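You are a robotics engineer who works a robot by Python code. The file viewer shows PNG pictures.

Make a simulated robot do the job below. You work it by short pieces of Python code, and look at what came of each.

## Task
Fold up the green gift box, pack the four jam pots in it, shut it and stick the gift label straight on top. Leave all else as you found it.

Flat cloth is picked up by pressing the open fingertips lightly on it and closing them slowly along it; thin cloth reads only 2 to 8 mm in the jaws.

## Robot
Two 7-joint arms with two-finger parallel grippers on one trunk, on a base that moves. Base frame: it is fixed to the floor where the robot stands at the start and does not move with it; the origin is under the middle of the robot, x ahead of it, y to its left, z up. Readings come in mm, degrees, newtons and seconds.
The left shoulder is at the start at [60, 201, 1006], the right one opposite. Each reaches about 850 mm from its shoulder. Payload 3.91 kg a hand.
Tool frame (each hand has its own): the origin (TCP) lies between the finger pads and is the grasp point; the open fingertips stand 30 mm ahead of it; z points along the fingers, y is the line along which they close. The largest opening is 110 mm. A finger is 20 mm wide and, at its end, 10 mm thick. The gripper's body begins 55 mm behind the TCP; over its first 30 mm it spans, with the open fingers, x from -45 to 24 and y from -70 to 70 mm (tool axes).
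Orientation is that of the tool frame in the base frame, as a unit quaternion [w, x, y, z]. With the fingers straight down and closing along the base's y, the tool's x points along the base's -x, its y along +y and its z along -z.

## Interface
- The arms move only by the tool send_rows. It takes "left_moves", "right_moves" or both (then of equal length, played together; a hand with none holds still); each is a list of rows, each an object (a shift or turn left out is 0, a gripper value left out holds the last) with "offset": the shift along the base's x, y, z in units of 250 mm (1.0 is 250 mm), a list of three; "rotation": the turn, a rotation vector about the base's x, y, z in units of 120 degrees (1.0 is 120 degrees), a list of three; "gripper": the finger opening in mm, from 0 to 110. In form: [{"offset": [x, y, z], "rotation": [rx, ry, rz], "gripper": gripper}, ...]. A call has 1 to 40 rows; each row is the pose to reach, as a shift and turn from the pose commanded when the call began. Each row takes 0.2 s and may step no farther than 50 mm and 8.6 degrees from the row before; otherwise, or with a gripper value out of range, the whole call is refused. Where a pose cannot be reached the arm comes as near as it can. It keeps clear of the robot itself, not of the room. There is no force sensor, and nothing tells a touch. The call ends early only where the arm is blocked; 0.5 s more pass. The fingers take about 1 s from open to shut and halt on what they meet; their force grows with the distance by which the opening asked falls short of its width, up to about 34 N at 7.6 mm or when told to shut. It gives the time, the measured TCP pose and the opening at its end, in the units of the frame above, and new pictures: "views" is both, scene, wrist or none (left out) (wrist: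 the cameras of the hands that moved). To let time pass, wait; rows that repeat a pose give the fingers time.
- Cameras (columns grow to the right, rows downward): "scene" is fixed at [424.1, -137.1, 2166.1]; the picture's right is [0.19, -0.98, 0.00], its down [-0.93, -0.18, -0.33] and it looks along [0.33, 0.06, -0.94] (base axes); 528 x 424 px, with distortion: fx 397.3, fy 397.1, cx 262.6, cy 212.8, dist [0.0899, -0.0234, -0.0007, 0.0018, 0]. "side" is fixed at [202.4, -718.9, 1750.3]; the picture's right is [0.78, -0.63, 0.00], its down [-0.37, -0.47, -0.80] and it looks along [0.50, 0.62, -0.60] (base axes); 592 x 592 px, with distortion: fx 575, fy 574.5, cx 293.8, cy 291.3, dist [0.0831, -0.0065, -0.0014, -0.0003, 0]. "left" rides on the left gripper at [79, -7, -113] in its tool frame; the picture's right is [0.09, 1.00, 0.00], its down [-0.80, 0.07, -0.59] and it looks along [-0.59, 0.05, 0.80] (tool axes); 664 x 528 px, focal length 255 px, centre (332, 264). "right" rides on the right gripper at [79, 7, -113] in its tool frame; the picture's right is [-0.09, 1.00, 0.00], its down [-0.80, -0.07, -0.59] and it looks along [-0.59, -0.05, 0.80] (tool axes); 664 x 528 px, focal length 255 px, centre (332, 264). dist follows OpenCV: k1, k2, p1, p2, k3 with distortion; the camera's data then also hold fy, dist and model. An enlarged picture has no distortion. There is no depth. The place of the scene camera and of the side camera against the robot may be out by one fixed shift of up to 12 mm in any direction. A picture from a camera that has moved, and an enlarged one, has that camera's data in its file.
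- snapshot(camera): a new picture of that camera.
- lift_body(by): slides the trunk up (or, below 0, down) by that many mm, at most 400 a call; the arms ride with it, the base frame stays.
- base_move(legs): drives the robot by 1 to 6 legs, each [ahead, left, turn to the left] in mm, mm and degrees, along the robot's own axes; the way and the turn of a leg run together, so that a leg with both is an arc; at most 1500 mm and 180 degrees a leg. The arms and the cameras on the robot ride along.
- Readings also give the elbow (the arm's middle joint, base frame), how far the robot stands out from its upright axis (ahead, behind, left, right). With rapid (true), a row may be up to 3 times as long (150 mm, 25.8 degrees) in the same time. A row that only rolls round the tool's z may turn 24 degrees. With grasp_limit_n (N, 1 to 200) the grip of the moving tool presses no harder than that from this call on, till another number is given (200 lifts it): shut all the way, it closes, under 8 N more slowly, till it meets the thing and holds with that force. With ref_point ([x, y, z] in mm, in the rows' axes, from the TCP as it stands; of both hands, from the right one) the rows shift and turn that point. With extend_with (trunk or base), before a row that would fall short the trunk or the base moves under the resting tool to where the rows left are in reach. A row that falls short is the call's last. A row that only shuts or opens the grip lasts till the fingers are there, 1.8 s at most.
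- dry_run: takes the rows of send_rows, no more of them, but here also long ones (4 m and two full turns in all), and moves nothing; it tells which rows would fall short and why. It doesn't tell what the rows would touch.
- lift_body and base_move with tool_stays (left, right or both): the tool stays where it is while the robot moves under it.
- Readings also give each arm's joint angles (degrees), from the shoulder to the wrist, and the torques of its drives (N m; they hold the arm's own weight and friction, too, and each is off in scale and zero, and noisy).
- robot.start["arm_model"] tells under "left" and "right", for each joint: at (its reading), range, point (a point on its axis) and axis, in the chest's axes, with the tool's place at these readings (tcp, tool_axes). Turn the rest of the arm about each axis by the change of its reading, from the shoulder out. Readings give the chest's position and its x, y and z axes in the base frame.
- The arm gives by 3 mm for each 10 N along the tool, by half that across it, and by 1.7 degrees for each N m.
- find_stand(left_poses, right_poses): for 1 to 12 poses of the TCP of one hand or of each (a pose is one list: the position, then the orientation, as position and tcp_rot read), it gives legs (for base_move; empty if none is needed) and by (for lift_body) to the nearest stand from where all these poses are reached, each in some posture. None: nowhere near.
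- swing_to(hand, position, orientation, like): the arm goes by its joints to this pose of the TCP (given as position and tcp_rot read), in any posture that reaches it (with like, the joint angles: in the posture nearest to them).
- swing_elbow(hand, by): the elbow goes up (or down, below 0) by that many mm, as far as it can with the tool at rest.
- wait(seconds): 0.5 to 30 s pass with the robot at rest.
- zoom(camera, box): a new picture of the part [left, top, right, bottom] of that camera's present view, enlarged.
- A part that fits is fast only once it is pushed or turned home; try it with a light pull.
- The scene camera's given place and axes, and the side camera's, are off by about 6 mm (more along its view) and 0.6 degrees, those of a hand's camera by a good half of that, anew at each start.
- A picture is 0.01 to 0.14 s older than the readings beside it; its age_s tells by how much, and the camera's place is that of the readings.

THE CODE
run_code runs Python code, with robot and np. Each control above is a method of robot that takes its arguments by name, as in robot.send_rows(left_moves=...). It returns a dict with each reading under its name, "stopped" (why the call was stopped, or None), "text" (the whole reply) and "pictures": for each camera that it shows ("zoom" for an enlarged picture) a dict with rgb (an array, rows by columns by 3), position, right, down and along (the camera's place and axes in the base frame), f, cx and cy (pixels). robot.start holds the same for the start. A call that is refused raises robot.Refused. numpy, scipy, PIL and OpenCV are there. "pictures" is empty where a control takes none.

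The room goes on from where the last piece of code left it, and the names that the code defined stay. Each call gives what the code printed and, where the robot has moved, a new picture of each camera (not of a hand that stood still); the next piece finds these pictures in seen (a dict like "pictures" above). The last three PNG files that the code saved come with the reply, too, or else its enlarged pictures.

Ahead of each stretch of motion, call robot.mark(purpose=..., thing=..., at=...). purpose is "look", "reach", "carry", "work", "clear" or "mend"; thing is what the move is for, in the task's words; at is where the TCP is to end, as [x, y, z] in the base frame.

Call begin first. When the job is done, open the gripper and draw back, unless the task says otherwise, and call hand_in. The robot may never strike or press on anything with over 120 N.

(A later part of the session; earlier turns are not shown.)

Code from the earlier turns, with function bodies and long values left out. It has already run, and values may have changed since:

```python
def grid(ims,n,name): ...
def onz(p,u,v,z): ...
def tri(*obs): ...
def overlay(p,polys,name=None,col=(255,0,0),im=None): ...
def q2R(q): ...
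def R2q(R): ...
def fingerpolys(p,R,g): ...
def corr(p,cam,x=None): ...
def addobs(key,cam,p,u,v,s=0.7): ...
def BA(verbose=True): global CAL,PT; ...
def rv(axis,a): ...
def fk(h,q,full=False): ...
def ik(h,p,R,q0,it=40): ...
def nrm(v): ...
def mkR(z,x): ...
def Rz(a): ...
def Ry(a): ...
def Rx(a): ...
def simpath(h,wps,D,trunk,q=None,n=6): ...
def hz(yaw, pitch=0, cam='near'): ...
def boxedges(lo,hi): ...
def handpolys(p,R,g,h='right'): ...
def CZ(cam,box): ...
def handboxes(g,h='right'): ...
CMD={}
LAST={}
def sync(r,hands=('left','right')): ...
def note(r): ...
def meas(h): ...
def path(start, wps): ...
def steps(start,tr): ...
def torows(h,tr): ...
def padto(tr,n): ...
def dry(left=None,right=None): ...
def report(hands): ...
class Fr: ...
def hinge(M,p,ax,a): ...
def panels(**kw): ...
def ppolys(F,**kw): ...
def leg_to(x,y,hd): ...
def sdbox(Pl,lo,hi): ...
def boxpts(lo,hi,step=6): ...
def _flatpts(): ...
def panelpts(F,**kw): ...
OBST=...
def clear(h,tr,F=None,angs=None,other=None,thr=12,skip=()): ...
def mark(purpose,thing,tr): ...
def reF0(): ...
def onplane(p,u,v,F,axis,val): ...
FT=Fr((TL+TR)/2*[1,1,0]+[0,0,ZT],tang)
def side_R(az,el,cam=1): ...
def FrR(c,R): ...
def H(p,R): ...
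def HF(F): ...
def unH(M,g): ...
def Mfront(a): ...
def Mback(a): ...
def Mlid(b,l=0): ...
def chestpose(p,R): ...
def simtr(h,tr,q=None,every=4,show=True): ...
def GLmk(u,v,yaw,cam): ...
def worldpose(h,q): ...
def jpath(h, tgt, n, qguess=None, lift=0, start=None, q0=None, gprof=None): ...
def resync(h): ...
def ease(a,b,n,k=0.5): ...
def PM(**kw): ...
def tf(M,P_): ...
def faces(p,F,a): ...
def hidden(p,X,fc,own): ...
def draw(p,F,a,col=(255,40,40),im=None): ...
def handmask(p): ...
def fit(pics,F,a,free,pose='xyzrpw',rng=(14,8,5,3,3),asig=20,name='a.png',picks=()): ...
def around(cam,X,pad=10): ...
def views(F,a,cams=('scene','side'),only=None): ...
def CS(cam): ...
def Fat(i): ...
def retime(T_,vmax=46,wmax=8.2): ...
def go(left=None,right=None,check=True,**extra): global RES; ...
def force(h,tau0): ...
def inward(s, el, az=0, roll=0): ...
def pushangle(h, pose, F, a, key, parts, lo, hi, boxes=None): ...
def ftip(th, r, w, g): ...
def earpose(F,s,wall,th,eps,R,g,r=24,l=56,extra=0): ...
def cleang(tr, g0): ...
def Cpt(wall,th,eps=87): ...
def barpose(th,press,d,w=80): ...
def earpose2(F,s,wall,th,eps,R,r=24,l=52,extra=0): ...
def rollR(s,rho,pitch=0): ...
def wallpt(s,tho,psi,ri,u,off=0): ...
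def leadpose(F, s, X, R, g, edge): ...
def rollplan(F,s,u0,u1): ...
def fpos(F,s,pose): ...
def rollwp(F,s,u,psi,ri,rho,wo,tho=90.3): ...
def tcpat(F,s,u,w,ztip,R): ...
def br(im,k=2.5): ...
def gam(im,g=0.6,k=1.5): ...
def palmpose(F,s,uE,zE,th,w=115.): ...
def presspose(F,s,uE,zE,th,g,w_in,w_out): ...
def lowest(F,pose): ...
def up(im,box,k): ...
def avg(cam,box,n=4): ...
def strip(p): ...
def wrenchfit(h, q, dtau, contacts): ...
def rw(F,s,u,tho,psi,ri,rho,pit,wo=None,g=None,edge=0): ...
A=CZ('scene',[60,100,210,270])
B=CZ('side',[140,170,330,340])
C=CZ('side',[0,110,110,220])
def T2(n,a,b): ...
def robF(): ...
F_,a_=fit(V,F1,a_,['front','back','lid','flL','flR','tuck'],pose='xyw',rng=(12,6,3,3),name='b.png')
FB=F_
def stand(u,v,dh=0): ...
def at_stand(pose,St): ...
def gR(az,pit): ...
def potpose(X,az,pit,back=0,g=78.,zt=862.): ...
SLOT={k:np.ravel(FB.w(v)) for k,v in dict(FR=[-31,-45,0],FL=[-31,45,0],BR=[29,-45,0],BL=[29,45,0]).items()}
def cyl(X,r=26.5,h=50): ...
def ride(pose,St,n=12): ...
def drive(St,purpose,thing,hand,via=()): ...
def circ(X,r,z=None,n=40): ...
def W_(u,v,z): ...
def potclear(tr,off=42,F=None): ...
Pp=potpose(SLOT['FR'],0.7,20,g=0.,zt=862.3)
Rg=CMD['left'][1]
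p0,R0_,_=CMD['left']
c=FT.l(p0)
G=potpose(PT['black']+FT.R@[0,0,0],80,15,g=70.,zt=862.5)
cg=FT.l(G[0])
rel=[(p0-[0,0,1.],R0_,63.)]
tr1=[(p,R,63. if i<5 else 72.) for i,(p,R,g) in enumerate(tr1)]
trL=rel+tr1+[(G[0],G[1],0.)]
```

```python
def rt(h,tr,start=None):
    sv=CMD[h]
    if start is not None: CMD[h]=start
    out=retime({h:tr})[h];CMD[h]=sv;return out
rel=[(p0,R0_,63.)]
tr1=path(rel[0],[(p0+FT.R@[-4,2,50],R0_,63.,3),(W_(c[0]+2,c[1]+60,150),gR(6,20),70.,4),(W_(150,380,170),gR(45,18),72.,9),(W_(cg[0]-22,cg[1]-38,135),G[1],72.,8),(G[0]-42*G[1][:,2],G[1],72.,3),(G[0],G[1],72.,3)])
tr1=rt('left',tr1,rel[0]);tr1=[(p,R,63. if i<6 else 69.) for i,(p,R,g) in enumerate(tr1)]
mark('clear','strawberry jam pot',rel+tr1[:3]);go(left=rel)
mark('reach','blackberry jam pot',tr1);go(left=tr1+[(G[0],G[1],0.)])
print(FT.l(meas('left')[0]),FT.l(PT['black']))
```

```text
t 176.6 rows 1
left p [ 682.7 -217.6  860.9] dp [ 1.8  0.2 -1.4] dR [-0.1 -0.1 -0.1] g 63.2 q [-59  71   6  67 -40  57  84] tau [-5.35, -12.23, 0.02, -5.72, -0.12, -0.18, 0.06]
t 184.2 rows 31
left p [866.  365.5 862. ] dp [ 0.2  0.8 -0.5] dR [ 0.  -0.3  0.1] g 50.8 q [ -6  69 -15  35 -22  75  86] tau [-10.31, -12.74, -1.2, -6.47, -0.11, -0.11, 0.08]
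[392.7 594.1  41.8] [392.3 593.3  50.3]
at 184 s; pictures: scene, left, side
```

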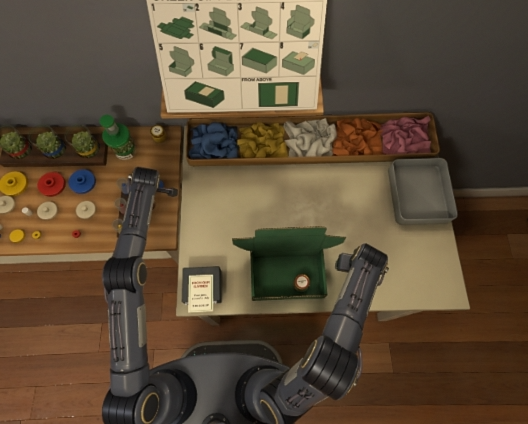

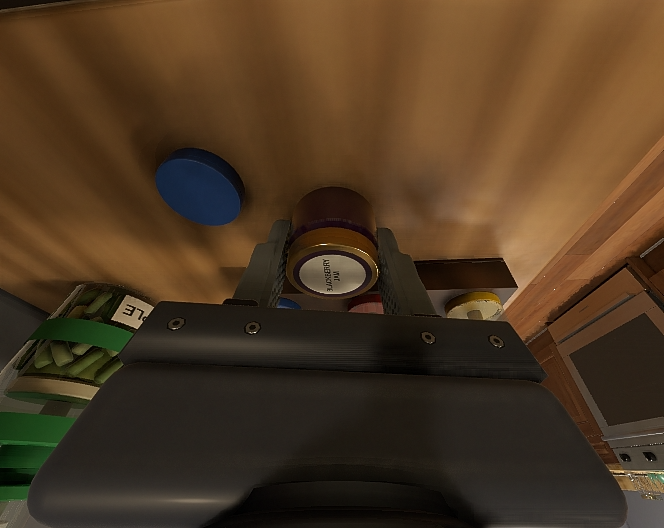

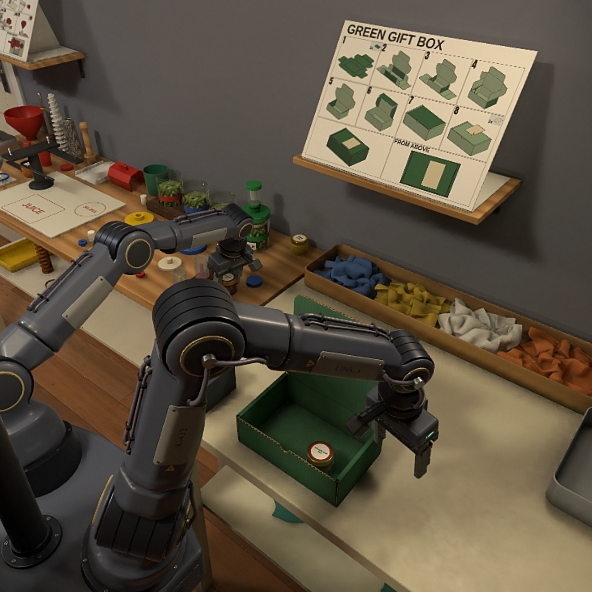

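```python
Pp=potpose(SLOT['FL'],0.7,15,g=0.,zt=862.8);c=FT.l(Pp[0])
Rg=CMD['left'][1]
trL=path('left',[(W_(383,572,100),Rg,0.,3),(W_(290,500,155),gR(58,15),0.,4),(W_(135,370,165),gR(18,15),0.,6),(W_(c[0]+5,c[1]+70,158),Pp[1],0.,4),(W_(c[0]+1,c[1]+4,122),Pp[1],0.,3),(Pp[0]+[0,0,14],Pp[1],0.,4),Pp+(2,)])
OBST['straw']=cyl(SLOT['FR'],h=52);clear('left',trL,FB,a_,other=('right',[meas('right')]),thr=20);potclear(trL,40);print(steps('left',trL))
mark('carry','blackberry jam pot',trL);go(left=trL)
print(FB.l(meas('left')[0]))
```

```text
left near: tipA-floor 8@25, tipB-floor 8@25, tipA-table 11@25, tipB-table 11@25, body-rL 14@25, body-iL 14@25, body-front 15@25, body-oL 18@25, body-efL 19@25
pot near {'rack': (19, 0), 'tubes': (18, 0), 'cap': (27, 0), 'front': (17, 25), 'rL': (30, 18), 'iL': (30, 18)}
(np.float64(41.9), np.float64(7.3))
t 189.8 rows 26
left p [ 661.7 -131.2  864.9] dp [ 1.3 -1.   2.1] dR [-0.1 -0.  -0. ] g 50.8 q [-52  59   5  86 -38  50  81] tau [-5.51, -8.42, -0.39, -4.71, -0.04, -0.16, 0.1]
[-30.   43.7  41.9]
at 190 s; pictures: scene, left, side
```

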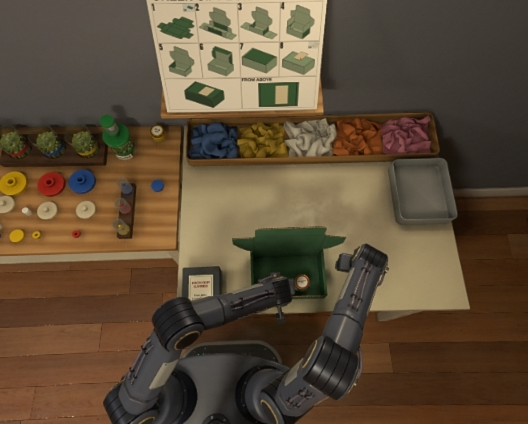

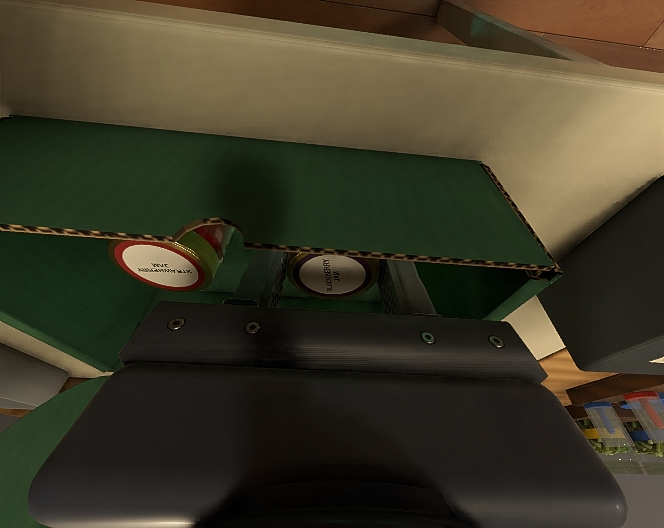

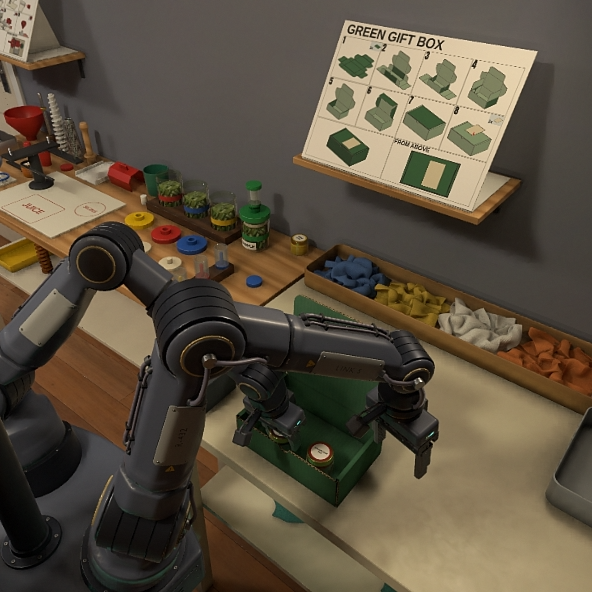

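```python
OBST['black']=cyl(SLOT['FL'],h=52);RB=robF()
p0,R0_,_=CMD['left'];c=FT.l(p0)
Lride=(np.ravel(RB.w([380,220,1060])),RB.R@Rz(25)@rollR(1,0,30),78.)
rel=[(p0,R0_,63.)]
tr1=path(rel[0],[(p0+FT.R@[-4,2,50],R0_,63.,3),(W_(c[0]-4,c[1]+60,155),gR(4,18),70.,4),Lride+(9,)])
tr1=rt('left',tr1,rel[0]);tr1=[(p,R,63. if i<6 else 78.) for i,(p,R,g) in enumerate(tr1)]
clear('left',tr1,FB,a_,other=('right',[meas('right')]),thr=20);simtr('left',tr1,every=5);dry(left=rel+tr1)
V1=stand(-325,780);S4=stand(-115,838)
def ride2(pose,Sts):
    out=[];RB=robF();Q0=RB
    for St in Sts:
        for t in np.linspace(0,1,14):
            Ft=Fr(Q0.c+(St.c-Q0.c)*t,Q0.ang+(St.ang-Q0.ang)*t);out.append((np.ravel(Ft.w(RB.l(pose[0]))),Ft.R@RB.R.T@pose[1],pose[2]))
        Q0=St
    return out
clear('left',ride2(Lride,[V1,S4]),FB,a_,thr=70);clear('right',ride2(CMD['right'],[V1,S4]),FB,a_,thr=70)
q=np.array(LAST['right_joint angles'])
for n,ps in(('pre',potpose(PT['pear'],15,32,130)),('pear',potpose(PT['pear'],15,32)),('up',potpose(PT['pear']-FT.R@[30,0,0],15,32,zt=930))):
    p,R,g=at_stand(ps,S4);q1,e,er=ik('right',*chestpose(p,R),q,80);print(n,np.round(q1),round(e+er,1));clear('right',[ps],thr=40)
print(LAST['stands out'])
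```

```text
left near: tipB-black 4@1, midB-black 4@0, midA-black 5@0, tipA-black 5@0, tipA-rL 14@4, tipA-iL 14@4, midB-straw 17@0, tipA-oL 18@4, midA-iL 18@2, midA-rL 18@2, tipA-efL 20@4
  left 0 [-52  58   5  86 -37  51  81] err 0
  left 5 [-53  46   5  89 -35  58  78] err 0
  left 10 [-49  21  -1 109 -39  59  79] err 0
  left 15 [-39  -5 -12 121 -48  61  69] err 0
  left 16 [-37  -7 -13 121 -49  61  67] err 0
left 18 rows, max step (np.float64(44.2), np.float64(3.0))
every row is in reach
left near: 
right near: midB-flL 46@20, tipB-flL 49@20, rootB-flL 51@21, body-flL 51@20, block-tuck 53@2, block-lid 55@2, tipA-iR 55@1, tipA-rR 55@1, tipA-oL 55@8, tipA-rL 55@8, tipA-oR 55@1, tipA-disp 55@11, tipA-iL 55@8, tipB-rL 56@10, tipB-iL 56@10, tipB-disp 56@17, tipB-oR 56@3, tipB-rR 56@3, tipB-iR 56@4, tipB-oL 57@10, block-flR 58@2, body-flR 59@0, body-tuck 59@1, body-lid 59@1, tipA-flR 60@0, tipB-efL 61@10, flange-tuck 61@2, midA-flR 61@0, tipA-lid 62@1, tipA-efL 62@8, tipB-efR 62@3, midA-lid 64@1, tipA-ebR 65@1, tipA-efR 66@1, rootA-flR 66@0, rootA-lid 68@1, tipB-front 68@10, tipA-ebL 69@8, rootA-tuck 69@1, block-flL 69@9
pre [-10.  50. -34.  55.  26.  49. -39.] 0.0
right near: wrist-shelf 9@0, midA-sample 34@0, body-sample 36@0, tipA-sample 36@0, rootA-sample 39@0
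pear [ -1.  71. -31.  33.  28.  48. -35.] 0.0
right near: tipA-bench 9@0, tipB-bench 9@0, body-sample 18@0, body-trough 19@0, midA-sample 19@0, rootA-sample 21@0, tipA-sample 24@0, rootB-trough 25@0, midA-bench 27@0, midB-bench 27@0, midB-trough 29@0, tipB-wall 30@0, cam-trough 35@0, midB-wall 40@0, flange-trough 40@0
up [ -7.  60. -33.  45.  27.  49. -36.] 0.0
right near: midA-sample 17@0, body-sample 18@0, tipA-sample 18@0, rootA-sample 21@0, wrist-shelf 35@0, midB-trough 37@0
[445.0, 287.0, 297.0, 481.0]
at 190 s; pictures: scene, side
```

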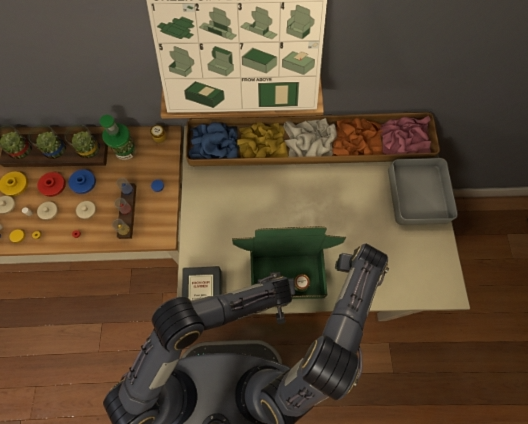

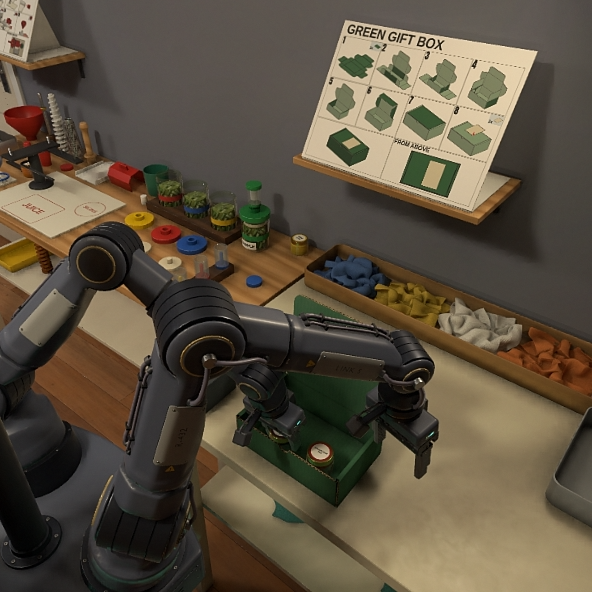

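```python
Lride=(np.ravel(RB.w([450,250,1050])),RB.R@Rz(25)@rollR(1,0,26),78.)
tr1=path(rel[0],[(p0+FT.R@[-4,2,50],R0_,63.,3),(W_(c[0]-2,c[1]+65,158),gR(4,17),70.,4),(W_(105,400,212),gR(15,22),78.,5),Lride+(5,)])
tr1=rt('left',tr1,rel[0]);tr1=[(p,R,63. if i<6 else 78.) for i,(p,R,g) in enumerate(tr1)]
clear('left',tr1[2:],FB,a_,other=('right',[meas('right')]),thr=20);simtr('left',tr1,every=5);clear('left',ride2(Lride,[V1,S4]),FB,a_,thr=70)
mark('clear','blackberry jam pot',tr1);go(left=rel+tr1)
r=drive(S4,'reach','pear jam pot','right',via=[V1])
print(FT.l(CMD['left'][0]),FT.l(CMD['right'][0]))
Rf=CS('right');Lf=CS('left');PT['orange']=W_(448,1630,50)
grid([overlay(Rf,[circ(PT['pear'],25.5,870)]),overlay(Lf,[circ(PT['orange'],25.5,870)])],2,'a.png')
```

```text
left near: tipB-black 7@0, tipA-black 9@0, tipA-rL 14@2, tipA-iL 14@2, tipA-oL 17@2, midA-iL 18@0, midA-rL 18@0, tipA-efL 20@2
  left 0 [-52  58   5  86 -37  51  81] err 0
  left 5 [-52  46   6  89 -34  59  77] err 0
  left 10 [-46  23   0 105 -36  60  75] err 0
  left 15 [-31   6 -11 110 -41  57  59] err 0
  left 17 [-26   4 -15 108 -41  55  52] err 0
left near: 
t 194.4 rows 19
left p [ 628.9  318.3 1051.5] dp [-0.4  2.   1.5] dR [ 0.2 -0.2 -0.1] g 77.9 q [-26   4 -14 108 -41  55  52] tau [-4.74, -2.54, 1.16, -6.06, -0.21, -0.28, 0.08]
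t 198.4 None base FT [-108.1  836.3   -0.2] 12.8
[ 338.7 1091.9  232.5] [297.2 414.4 165.2]
at 198 s; pictures: scene, right, left, side, a.png
```

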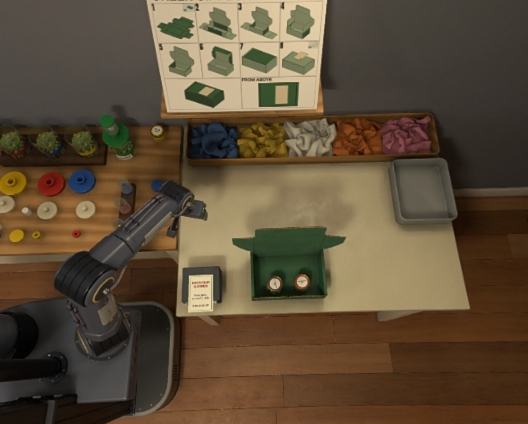

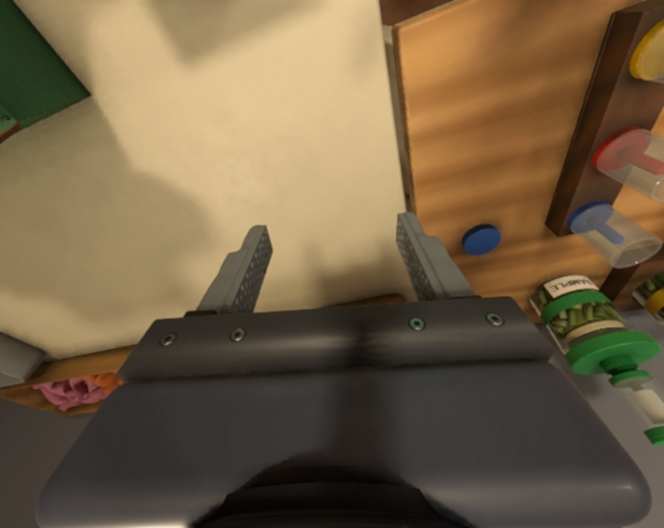

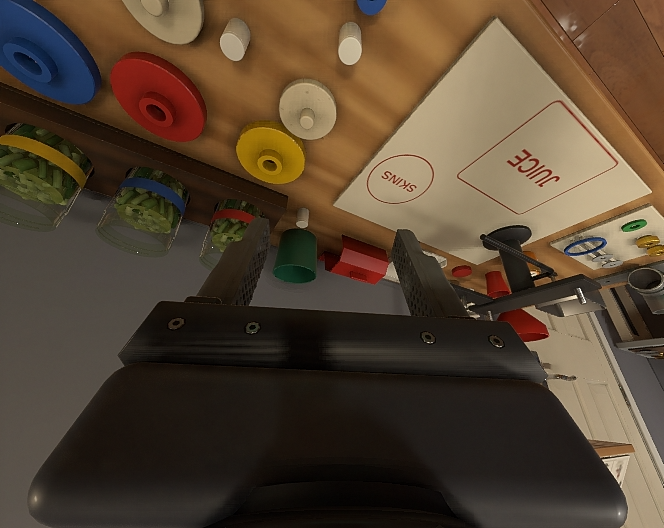

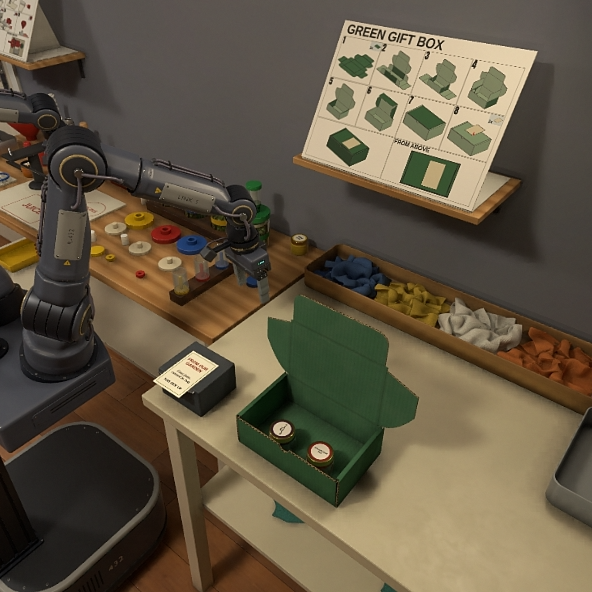

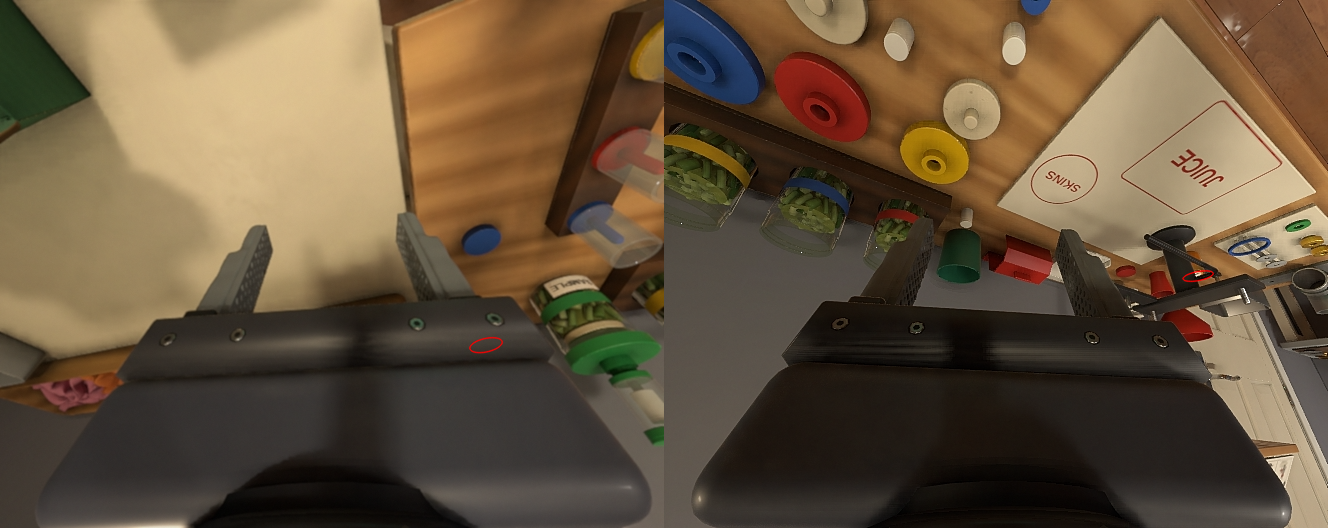

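```python
pre=potpose(PT['pear'],9,32,85)
trR=path('right',[(W_(460,520,160),gR(5,22),78.,6),pre+(6,)])
clear('right',trR,thr=40);simtr('right',trR,every=4)
mark('reach','pear jam pot',trR);go(right=trR)
Rz_=CZ('right',[240,130,420,273]);Lz4=CZ('left',[460,210,664,372])
grid([overlay(Rz_,[circ(PT['pear'],25.5,870),circ(PT['pear'],25.5,823)]),gam(Lz4['rgb'],0.6,1.3)],2,'a.png')
```

```text
right near: body-sample 23@11, midA-sample 24@11, wrist-shelf 26@9, rootA-sample 26@11, tipB-trough 26@8, tipA-sample 27@11, midB-trough 30@10
  right 0 [-29  17 -62  98   1  56 -21] err 0
  right 4 [-25  28 -49  89  12  47 -29] err 0
  right 8 [-15  45 -38  69  22  43 -32] err 0
  right 11 [ -9  56 -34  53  25  44 -31] err 0
t 201.3 rows 12
right p [1099.4  386.4  932.7] dp [ 0.7  1.3 -1.4] dR [-0.2 -0.2  0.2] g 78.4 q [ -9  55 -33  54  24  43 -31] tau [-6.51, -17.71, -0.44, -6.71, 0.22, -0.55, 0.01]
at 201 s; pictures: scene, right, side, a.png
```

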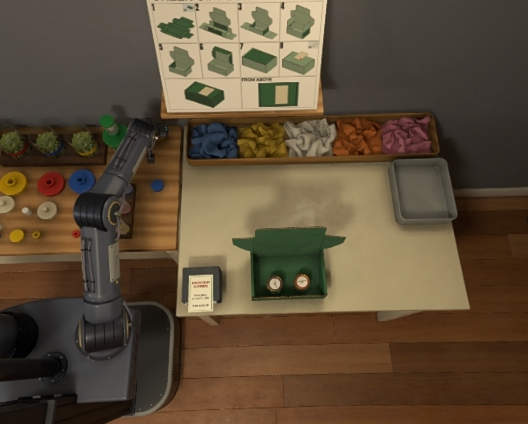

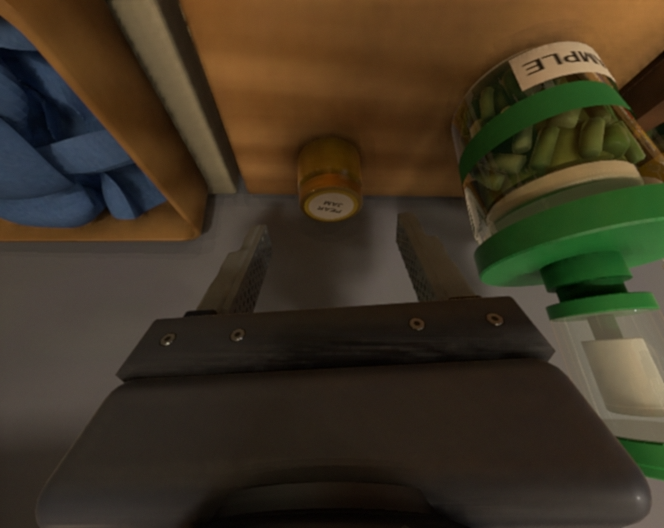

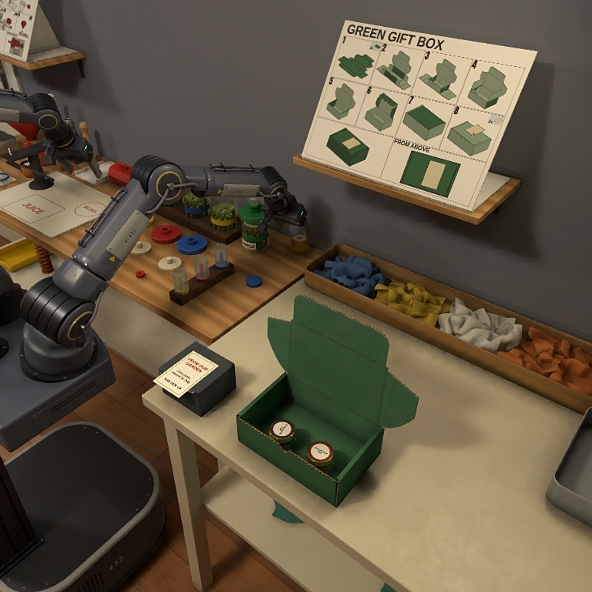

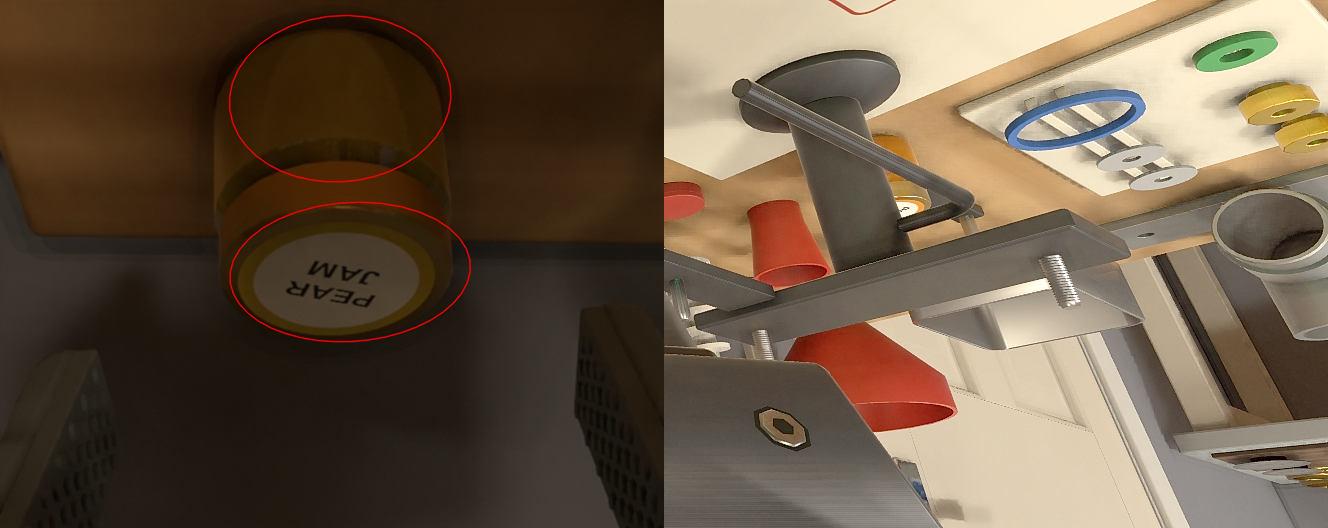

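```python
Xh=onz(Rz_,335,280,870.5);print('hand',FT.l(Xh),'fixed',FT.l(PT['pear']),FT.l(tri((Rz_,335,280),(A,315,77),(B,1088-592,241))[0]))
def T3(n,c,l):
    X,e=tri((C,c[0],c[1]-592),(Lz4,l[0]-664,l[1]));PT[n]=X;print(n,FT.l(X),round(e,1))
T3('boltF',(58,804),(1067,303));T3('plateFR',(64,862),(1088,231));T3('plateFL',(15,846),(1128,255));T3('orange2',(152,882),(895,208));T3('rodEnd',(284,967),(742,90));T3('rodBend',(121,886),(965,202));T3('ring',(15,953),(1073,121))
Xp=0.7*Xh+0.3*PT['pear'];G=potpose(Xp,9,32,g=70.,zt=863.5)
trR=path('right',[(G[0]-38*G[1][:,2],G[1],78.,3),G+(3,)]);trR=[(p,R,78. if i<3 else 70.) for i,(p,R,g) in enumerate(trR)]+[(G[0],G[1],0.)]
clear('right',trR,thr=20)
mark('reach','pear jam pot',trR);go(right=trR,grasp_limit_n=20)
print(FT.l(meas('right')[0]))
```

```text
hand [668.1 566.7  50.3] fixed [668.7 569.9  48.4] [666.4 567.7  51.2]
boltF [ 369.7 1546.4  149.9] 0.3
plateFR [ 339.1 1493.4  137.6] 0.0
plateFL [ 346.6 1568.1  126.2] 1.7
orange2 [ 451.  1624.    46.9] 0.7
rodEnd [ 378.4 1335.8  101.9] 1.0
rodBend [ 386.3 1530.5   94.5] 0.1
ring [ 360.3 1648.8   20.8] 1.5
right near: tipA-bench 11@5, tipB-bench 11@5, body-sample 18@6
t 204.3 rows 7
right p [1141.1  401.6  861.6] dp [ 0.4  2.3 -1.9] dR [-0.2  0.2  0.1] g 50.7 q [ -3  69 -31  38  24  44 -28] tau [-6.97, -19.36, -0.42, -7.14, 0.18, -0.55, 0.02]
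[669.1 569.8  41.4]
at 204 s; pictures: scene, right, side
```

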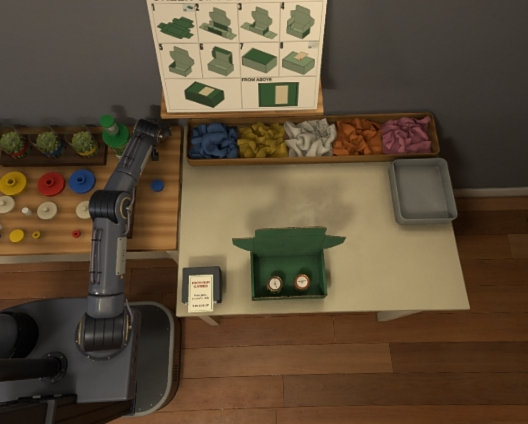

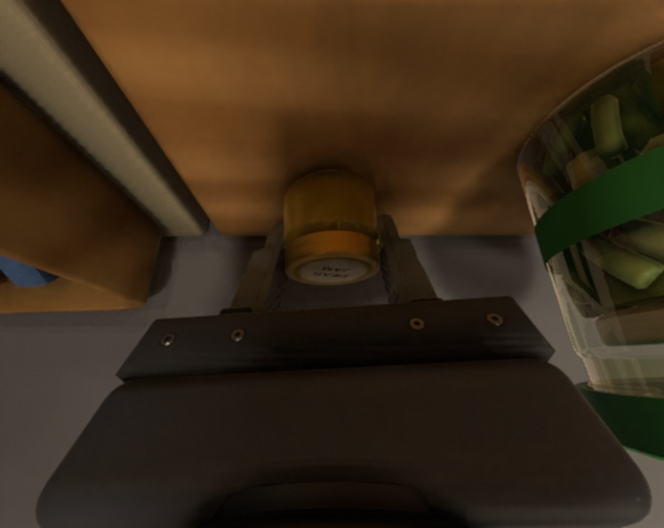

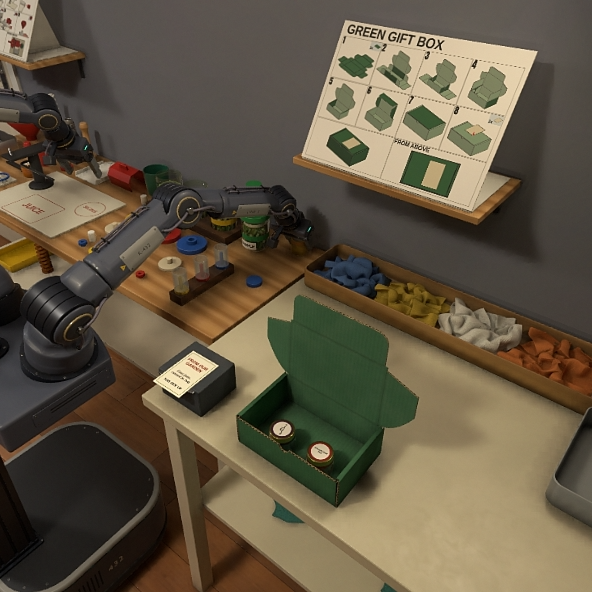

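```python
RB=robF();PT['orange']=PT['orange2'];OFFR=meas('right')[0][2]-822.3;print(OFFR)
OBST.update(plate=((335,1490,110),(545,1570,152)),post=((395,1480,0),(480,1565,120)),rod=((370,1330,90),(395,1535,108)),beans=((545,735,0),(660,1120,150)))
p0,Rg,_=CMD['right'];c=FT.l(p0)
Rride=(np.ravel(RB.w([450,-250,1015])),FT.R@Rz(0.7)@rollR(1,0,32),0.)
trR=path('right',[(W_(c[0]-22,c[1]-6,90),Rg,0.,3),(W_(500,545,170),gR(6,32),0.,5),Rride+(6,)])
Lride=(np.ravel(RB.w([470,190,1050])),gR(-30,25),78.)
trL=path('left',[Lride+(14,)])
S5=stand(-110,1500)
clear('right',trR,thr=30);potclear(trR,40);simtr('right',trR,every=4);simtr('left',trL,every=4)
clear('left',ride2(Lride,[S5]),thr=70);clear('right',ride2(Rride,[S5]),thr=70);potclear(ride2(Rride,[S5]),40);dry(left=trL,right=trR)
```

```text
39.30000000000007
right near: body-sample 20@0, wrist-shelf 20@4, body-trough 21@0, tipA-bench 22@0, tipB-bench 22@0
pot near {}
  right 0 [ -3  67 -31  40  24  44 -29] err 0
  right 4 [-10  49 -33  61  22  41 -32] err 0
  right 8 [-26  27 -43  92  14  33 -28] err 0
  right 12 [-67   9 -71 115 -15  29   3] err 0
  right 13 [-78   5 -78 118 -24  31  13] err 0
  left 0 [-26   4 -14 108 -40  54  50] err 0
  left 4 [-24   4 -14 108 -33  50  31] err 0
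  left 8 [-21   5 -12 106 -21  48   2] err 0
  left 12 [-18   7 -11 103 -11  49 -19] err 0
  left 13 [-18   8 -11 103 -10  49 -21] err 0
left near: tipA-plate 46@9, tipB-plate 46@10, midA-plate 66@9, midB-plate 66@10
right near: tipA-tubes 62@1, tipB-tubes 62@1
pot near {}
left 14 rows, max step (np.float64(6.3), np.float64(5.3))
right 14 rows, max step (np.float64(39.2), np.float64(1.1))
every row is in reach
at 204 s; pictures: scene, side
```

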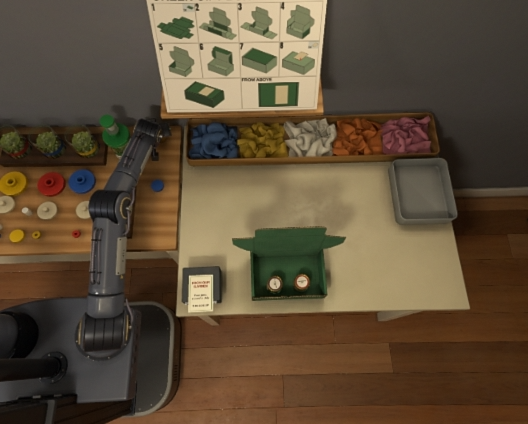

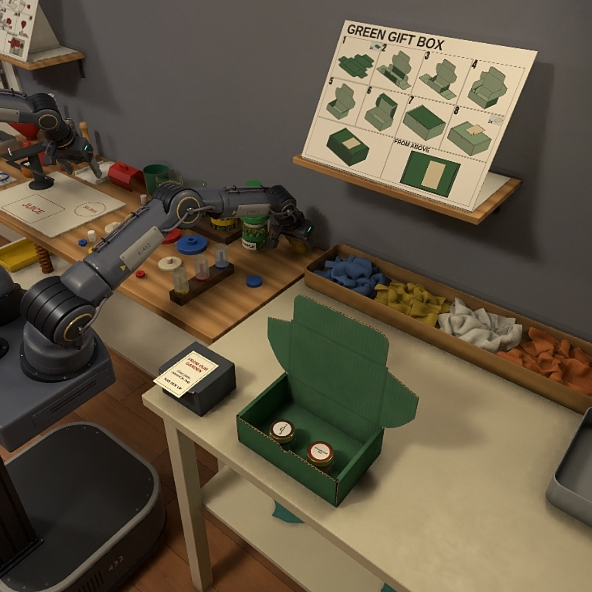

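```python
Rride=(np.ravel(RB.w([520,-250,1005])),FT.R@Rz(0.7)@rollR(1,0,32),0.)
trR=path('right',[(W_(c[0]-24,c[1]-6,88),Rg,0.,3),(W_(520,556,158),gR(6,32),0.,5),Rride+(4,)])
trL=path('left',[Lride+(12,)])
clear('right',trR,thr=30);clear('right',ride2(Rride,[S5]),thr=70);potclear(ride2(Rride,[S5]),40)
mark('carry','pear jam pot',trR);go(left=trL,right=trR)
r=drive(S5,'reach','orange jam pot','left')
print(FT.l(CMD['left'][0]),FT.l(CMD['right'][0]),LAST['right_opening'])
Lf5=CS('left');Lz5=CZ('left',[190,60,480,290])
grid([overlay(Lf5,[circ(PT['orange'],25.5,870)]),overlay(Lz5,[circ(PT['orange'],25.5,870)])],2,'a.png')
```

```text
right near: body-sample 20@0, body-trough 21@0, tipA-bench 22@0, tipB-bench 22@0, wrist-shelf 26@4
right near: tipA-tubes 52@1, tipB-tubes 52@1
pot near {}
t 207.2 rows 12
left p [ 740.9  784.5 1047.7] dp [ 0.1  1.3 -2.3] dR [-0.2  0.4  0. ] g 77.9 q [-17   8 -10 103 -10  49 -21] tau [-5.36, -4.04, 1.21, -6.14, 0.15, -0.49, 0.07]
right p [ 889.6  367.7 1006. ] dp [2.5 2.5 1. ] dR [-0.  -0.2  0.3] g 50.7 q [-50  22 -59 105   7  29 -13] tau [-2.98, -4.78, 0.48, -7.4, 0.16, -0.56, 0.0]
t 210.9 None base FT [-104.2 1503.9   -0.2] 11.8
[ 364.5 1690.9  227.1] [ 413.5 1252.5  185.1] 50.7
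at 211 s; pictures: scene, right, left, side, a.png
```

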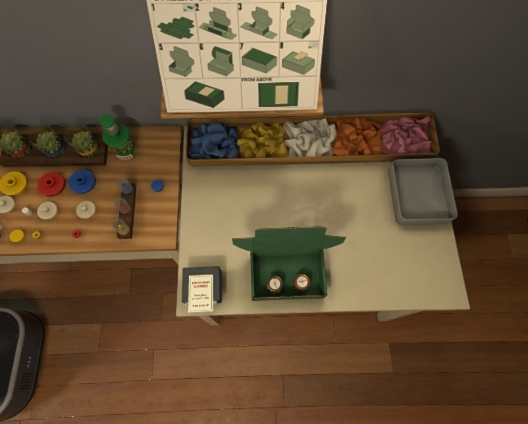

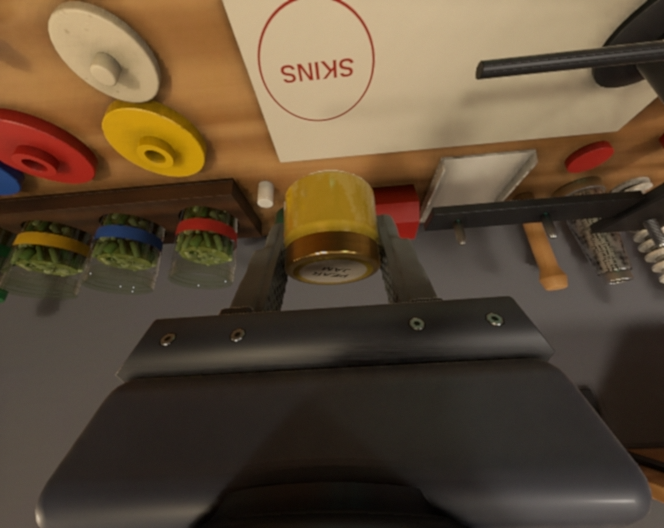

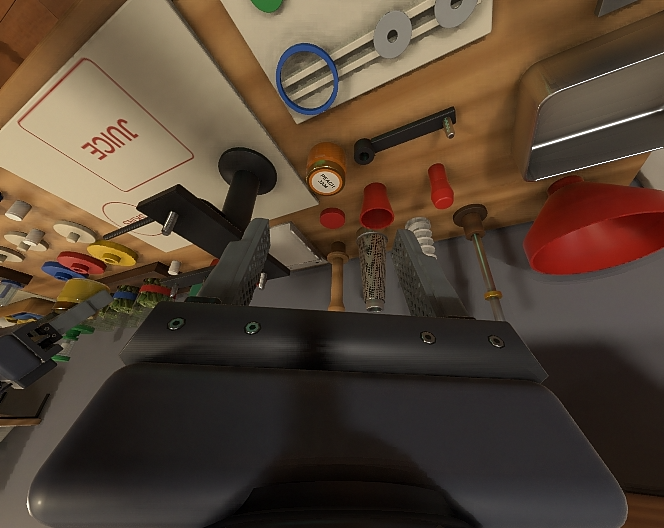

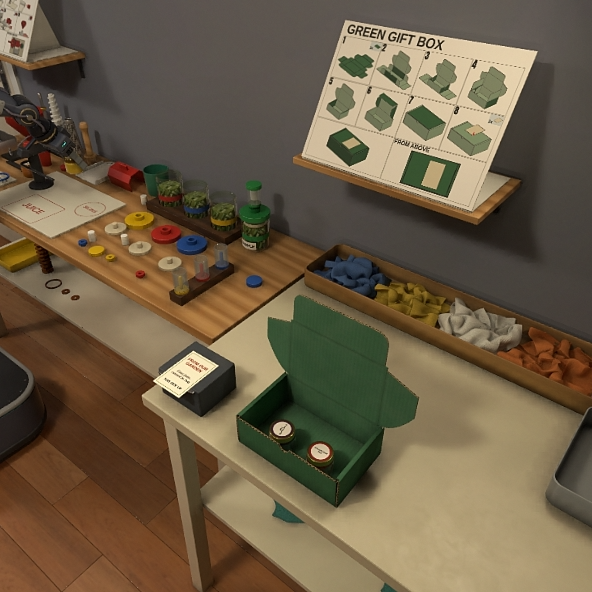

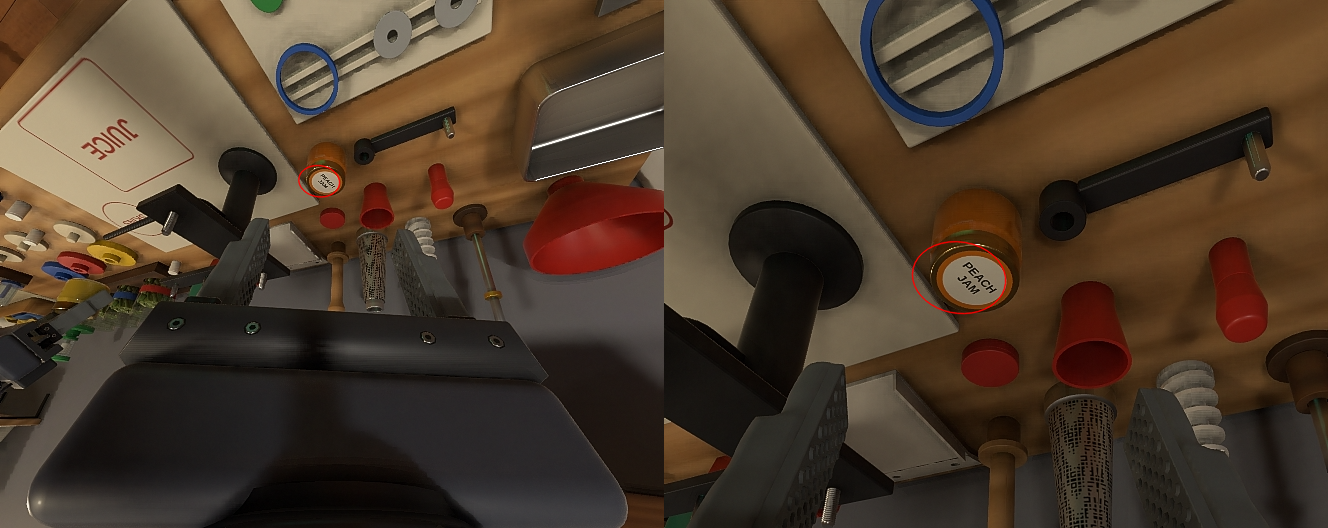

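```python
Xo=onz(Lz5,974-664,278,870.5);print('peach',FT.l(Xo),FT.l(tri((Lz5,974-664,278),(Lz4,895-664,208))[0]),'foot',FT.l(onz(Lz5,976-664,186,823)))
for z in(838,846,854): print('hub',z,FT.l(onz(Lz5,1062-664,220,z)))
print('hub foot edge',FT.l(onz(Lz5,1057-664,180,822.5)),'bar end',FT.l(onz(Lz5,1265-664,125,828)))
X,e=tri((Lz5,1092-664,360),(Lz4,792-664,272));print('cup top',FT.l(X),e)
X,e=tri((Lf5,179,184),(Lz4,1133-664,255));print('plate FL',FT.l(X),e)
X,e=tri((Lf5,138,207),(Lz4,1088-664,231));print('plate FR',FT.l(X),e)
X,e=tri((Lf5,166,232),(Lz4,1067-664,303));print('bolt',FT.l(X),e)
print('plate BL',FT.l(onz(Lz5,893-664,488,820.2+130)),'post base',FT.l(onz(Lz5,795-664,255,834)),'ring',FT.l(onz(Lf5,307,78,840)))
for z in (120,130,140): print(FT.l(onz(Lf5,179,184,820.2+z)),FT.l(onz(Lz5,893-664,488,820.2+z)))
```

```text
peach [ 453.  1632.4   50.3] [ 454.9 1630.4   44.7] foot [ 433.1 1641.2    2.8]
hub 838 [ 462.  1680.5   17.8]
hub 846 [ 456.  1682.4   25.8]
hub 854 [ 450.1 1684.4   33.8]
hub foot edge [ 448.4 1682.8    2.3] bar end [ 459.  1785.2    7.8]
cup top [ 545.4 1670.1   49.1] 0.15142774084984523
plate FL [ 340.7 1552.5  132.3] 1.9017952463355141
plate FR [ 339.6 1495.5  136.9] 0.07008927138769867
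bolt [ 361.3 1516.9  157.8] 0.32397304971564445
plate BL [ 520.3 1545.1  130. ] post base [ 422.  1523.7   13.8] ring [ 355.7 1660.9   19.8]
[ 344.8 1538.9  120. ] [ 536.3 1532.8  120. ]
[ 339.7 1550.9  130. ] [ 520.3 1545.1  130. ]
[ 334.7 1562.9  140. ] [ 504.3 1557.4  140. ]
at 211 s; pictures: none, as the robot has not moved
```

```python
PT['orange']=Xo-FT.R@[0,1,0]
OBST.update(plate=((336,1490,110),(530,1556,160)),post=((372,1474,0),(472,1574,16)),post2=((400,1500,0),(446,1547,120)),hub=((444,1669,0),(471,1696,27)),bar=((445,1690,0),(472,1790,10)),cup=((518,1644,0),(572,1696,52)),ring=((315,1620,0),(396,1700,42)))
G=potpose(PT['orange'],-45,25,g=70.,zt=863.)
trL=path('left',[(G[0]-100*G[1][:,2],G[1],78.,4),(G[0]-35*G[1][:,2],G[1],78.,3),G+(3,)]);trL=[(p,R,78. if i<5 else 70.) for i,(p,R,g) in enumerate(trL)]+[(G[0],G[1],0.)]
clear('left',trL,thr=35);print(steps('left',trL))
mark('reach','peach jam pot',trL);go(left=trL,grasp_limit_n=20)
print(FT.l(meas('left')[0]))
```

```text
left near: midA-hub 9@9, tipA-bench 9@9, tipB-bench 9@9, tipA-hub 10@8, tipB-post 11@9, tipA-cup 18@9, midB-ring 19@8, tipB-ring 20@6, midA-cup 21@9, midB-post 27@9, midA-bench 29@9, midB-bench 29@9, midA-bar 31@9, tipA-bar 31@8, midB-hub 33@10, tipB-hub 34@10
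(np.float64(34.3), np.float64(4.9))
t 214.4 rows 11
left p [ 699.2 1392.   862. ] dp [-1.3  0.7 -1. ] dR [ 0.  -0.3 -0.2] g 51.4 q [ -6  40  -4  96  -1  27 -44] tau [-6.89, -8.98, 1.33, -5.16, 0.22, -0.45, 0.0]
[ 451.9 1632.4   41.8]
at 214 s; pictures: scene, left, side
```

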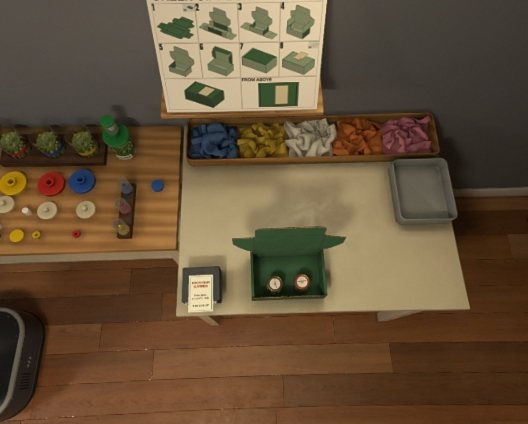

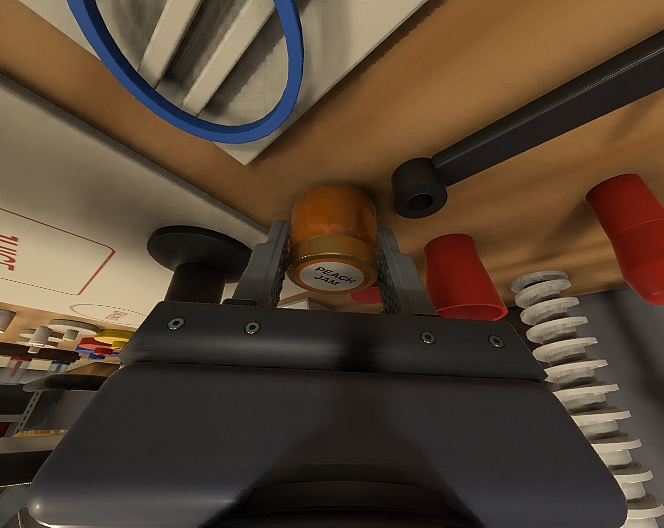

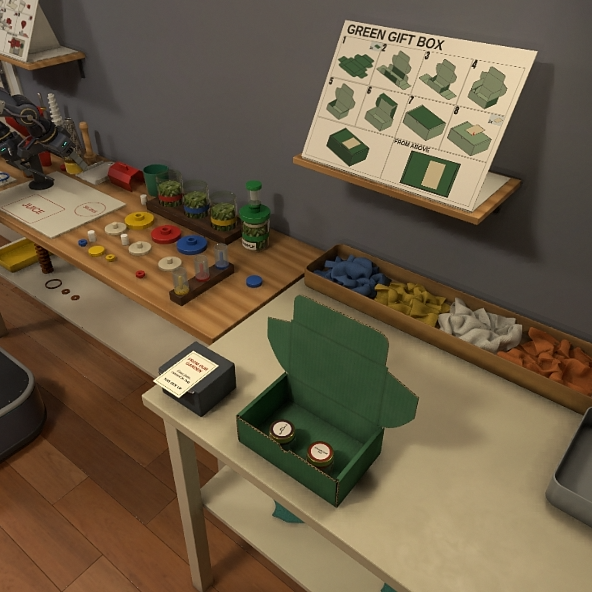

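```python
OFFL=meas('left')[0][2]-822.3
def flappose(F,s,th,ph,e=48,ss=97,h=38,g=0.,back=0,bk=88.5):
    n='L' if s>0 else 'R';M=PM(**{'back':bk,'lid':th,'fl'+n:ph})['fl'+n];er=np.radians(e)
    z=np.array([-np.sin(er),-s*np.cos(er),0]);x=np.array([np.cos(er),-s*np.sin(er),0]);Rf=np.stack([x,np.cross(z,x),z],1)
    R=F.R@M[:3,:3]@Rf;tip=np.ravel(F.w(np.ravel(tf(M,[149+ss,s*(107+h),-1.4]))))
    return (tip-(30+back)*R[:,2],R,g)
def fwd(F,tip,pit,yaw=0,g=0.):
    R=F.R@Rz(yaw)@mkR(Ry(pit)@np.array([1,0,0.]),[0,0,1]);return (np.ravel(F.w(tip))-30*R[:,2],R,g)
def chain(h,poses,St,q=None):
    q=np.array(LAST[h+'_joint angles']) if q is None else q;prev=None
    for n,ps in poses:
        ps=at_stand(ps,St);tr=[ps] if prev is None else path(prev,[ps+(14,)]);worst=0;mq=0
        for p,R,g in tr:
            q1,e,er=ik(h,*chestpose(p,R),q,80 if prev is None else 16);worst=max(worst,e+er);mq=max(mq,np.abs(q1-q).max()) if prev is not None else 0;q=q1
        print('  ',h,n,np.round(q).astype(int),'err %.0f step %.0f'%(worst,mq));prev=ps
    return q
def labR(yaw,cam): return FT.R@hz(yaw,0,cam)
for u_,v_ in((-480,120),(-540,120)):
    St=stand(u_,v_);print(u_,v_)
    chain('left',[('BL',potpose(SLOT['BL'],0.7,25)),('up',potpose(SLOT['BL']+FT.R@[-60,60,0],0.7,25,zt=1000)),('fl0',flappose(FB,1,0,-6)),('fl45',flappose(FB,1,0,45)),('fl92',flappose(FB,1,10,92)),('th50',flappose(FB,1,52,92)),('lid',fwd(FB,[-10,65,150],45)),('lid90',fwd(FB,[-35,65,74],50)),('label',(W_(-10,395,77),labR(-20,'left'),0)),('lay',(W_(40,117,90),labR(-20,'left'),0))],St)
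    chain('right',[('BR',potpose(SLOT['BR'],0.7,32)),('up',potpose(SLOT['BR']+FT.R@[-60,-60,0],0.7,32,zt=1000)),('fl0',flappose(FB,-1,0,0)),('tuck',flappose(FB,-1,0,0,ss=190,h=-20)),('fl0',flappose(FB,-1,0,0)),('fl45',flappose(FB,-1,0,45)),('fl92',flappose(FB,-1,10,92)),('th50',flappose(FB,-1,52,92)),('t0',fwd(FB,[-95,-60,160],45)),('t1',fwd(FB,[-62,-60,95],15)),('press',fwd(FB,[40,0,76],55))],St)
```

```text
-480 120
   left BL [-41  62 -37  76   9  31  15] err 0 step 0
   left up [-50  39 -45  87   2  42  13] err 0 step 2
   left fl0 [  6  83 -20   3  47 114 101] err 137 step 15
   left fl45 [-24  38 -34  77  43  48 109] err 111 step 18
   left fl92 [-68  57 -74 100  70  17 142] err 0 step 5
   left th50 [ -5  57  13 122  11 -94 151] err 0 step 22
   left lid [  3  39  42 101  86 -54  84] err 0 step 8
   left lid90 [  4  45  39 106  81 -53  92] err 0 step 1
   left label [ 98 100  83 128  20 -14 130] err 0 step 13
   left lay [ 44 115  74 122 -21 -62 157] err 0 step 6
   right BR [-44  62 -44  85  24  20   0] err 0 step 0
   right up [-57  40 -57  95  14  32  -1] err 0 step 2
   right fl0 [  7  76 -31   3  56 111  96] err 57 step 10
   right tuck [  2  81 -21   3  51 114 119] err 198 step 2
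   right fl0 [  6  76 -17   3  41 112  96] err 193 step 2
   right fl45 [-18  37 -29  75  39  49 108] err 0 step 12
   right fl92 [-63  49 -68 101  66  13 137] err 0 step 5
   right th50 [  6  56  18 124   3 -92 147] err 0 step 17
   right t0 [ 12  28  53 118  88 -56  90] err 0 step 9
   right t1 [ 12  55  41 129  24 -84 127] err 0 step 6
   right press [  4  60  50  83  85 -63  72] err 0 step 6
-540 120
   left BL [-33  69 -35  58   8  40  15] err 0 step 0
   left up [-41  46 -39  72   3  48  11] err 0 step 2
   left fl0 [  5  99  -9   3  37 114 115] err 347 step 24
   left fl45 [-13  46 -21  59  32  52 119] err 332 step 18
   left fl92 [-59  62 -72  86  64  22 150] err 0 step 5
   left th50 [  0  59  16 111   8 -84 146] err 0 step 20
   left lid [  2  46  41  88  88 -53  75] err 0 step 9
   left lid90 [  4  51  39  94  83 -52  82] err 0 step 1
   left label [ 87 100  86 119  23 -15 128] err 0 step 12
   left lay [ 41 115  81 111 -17 -53 155] err 0 step 5
   right BR [-38  68 -44  68  24  28   1] err 0 step 0
   right up [-47  46 -51  81  17  37  -2] err 0 step 2
   right fl0 [ 13  97 -22   3  53 114 123] err 333 step 23
   right tuck [  0  95  -9   3  39 114 129] err 375 step 1
   right fl0 [  4  95   0   3  25 114 108] err 371 step 2
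   right fl45 [ -5  45 -10  57  23  53 120] err 298 step 20
   right fl92 [-54  55 -65  88  59  18 147] err 0 step 6
   right th50 [ 10  58  22 112   1 -82 143] err 0 step 21
   right t0 [ 11  35  50 107  87 -55  83] err 0 step 9
   right t1 [ 15  57  42 118  22 -75 122] err 0 step 6
   right press [  2  66  50  67  87 -63  60] err 0 step 7
at 214 s; pictures: none, as the robot has not moved
```

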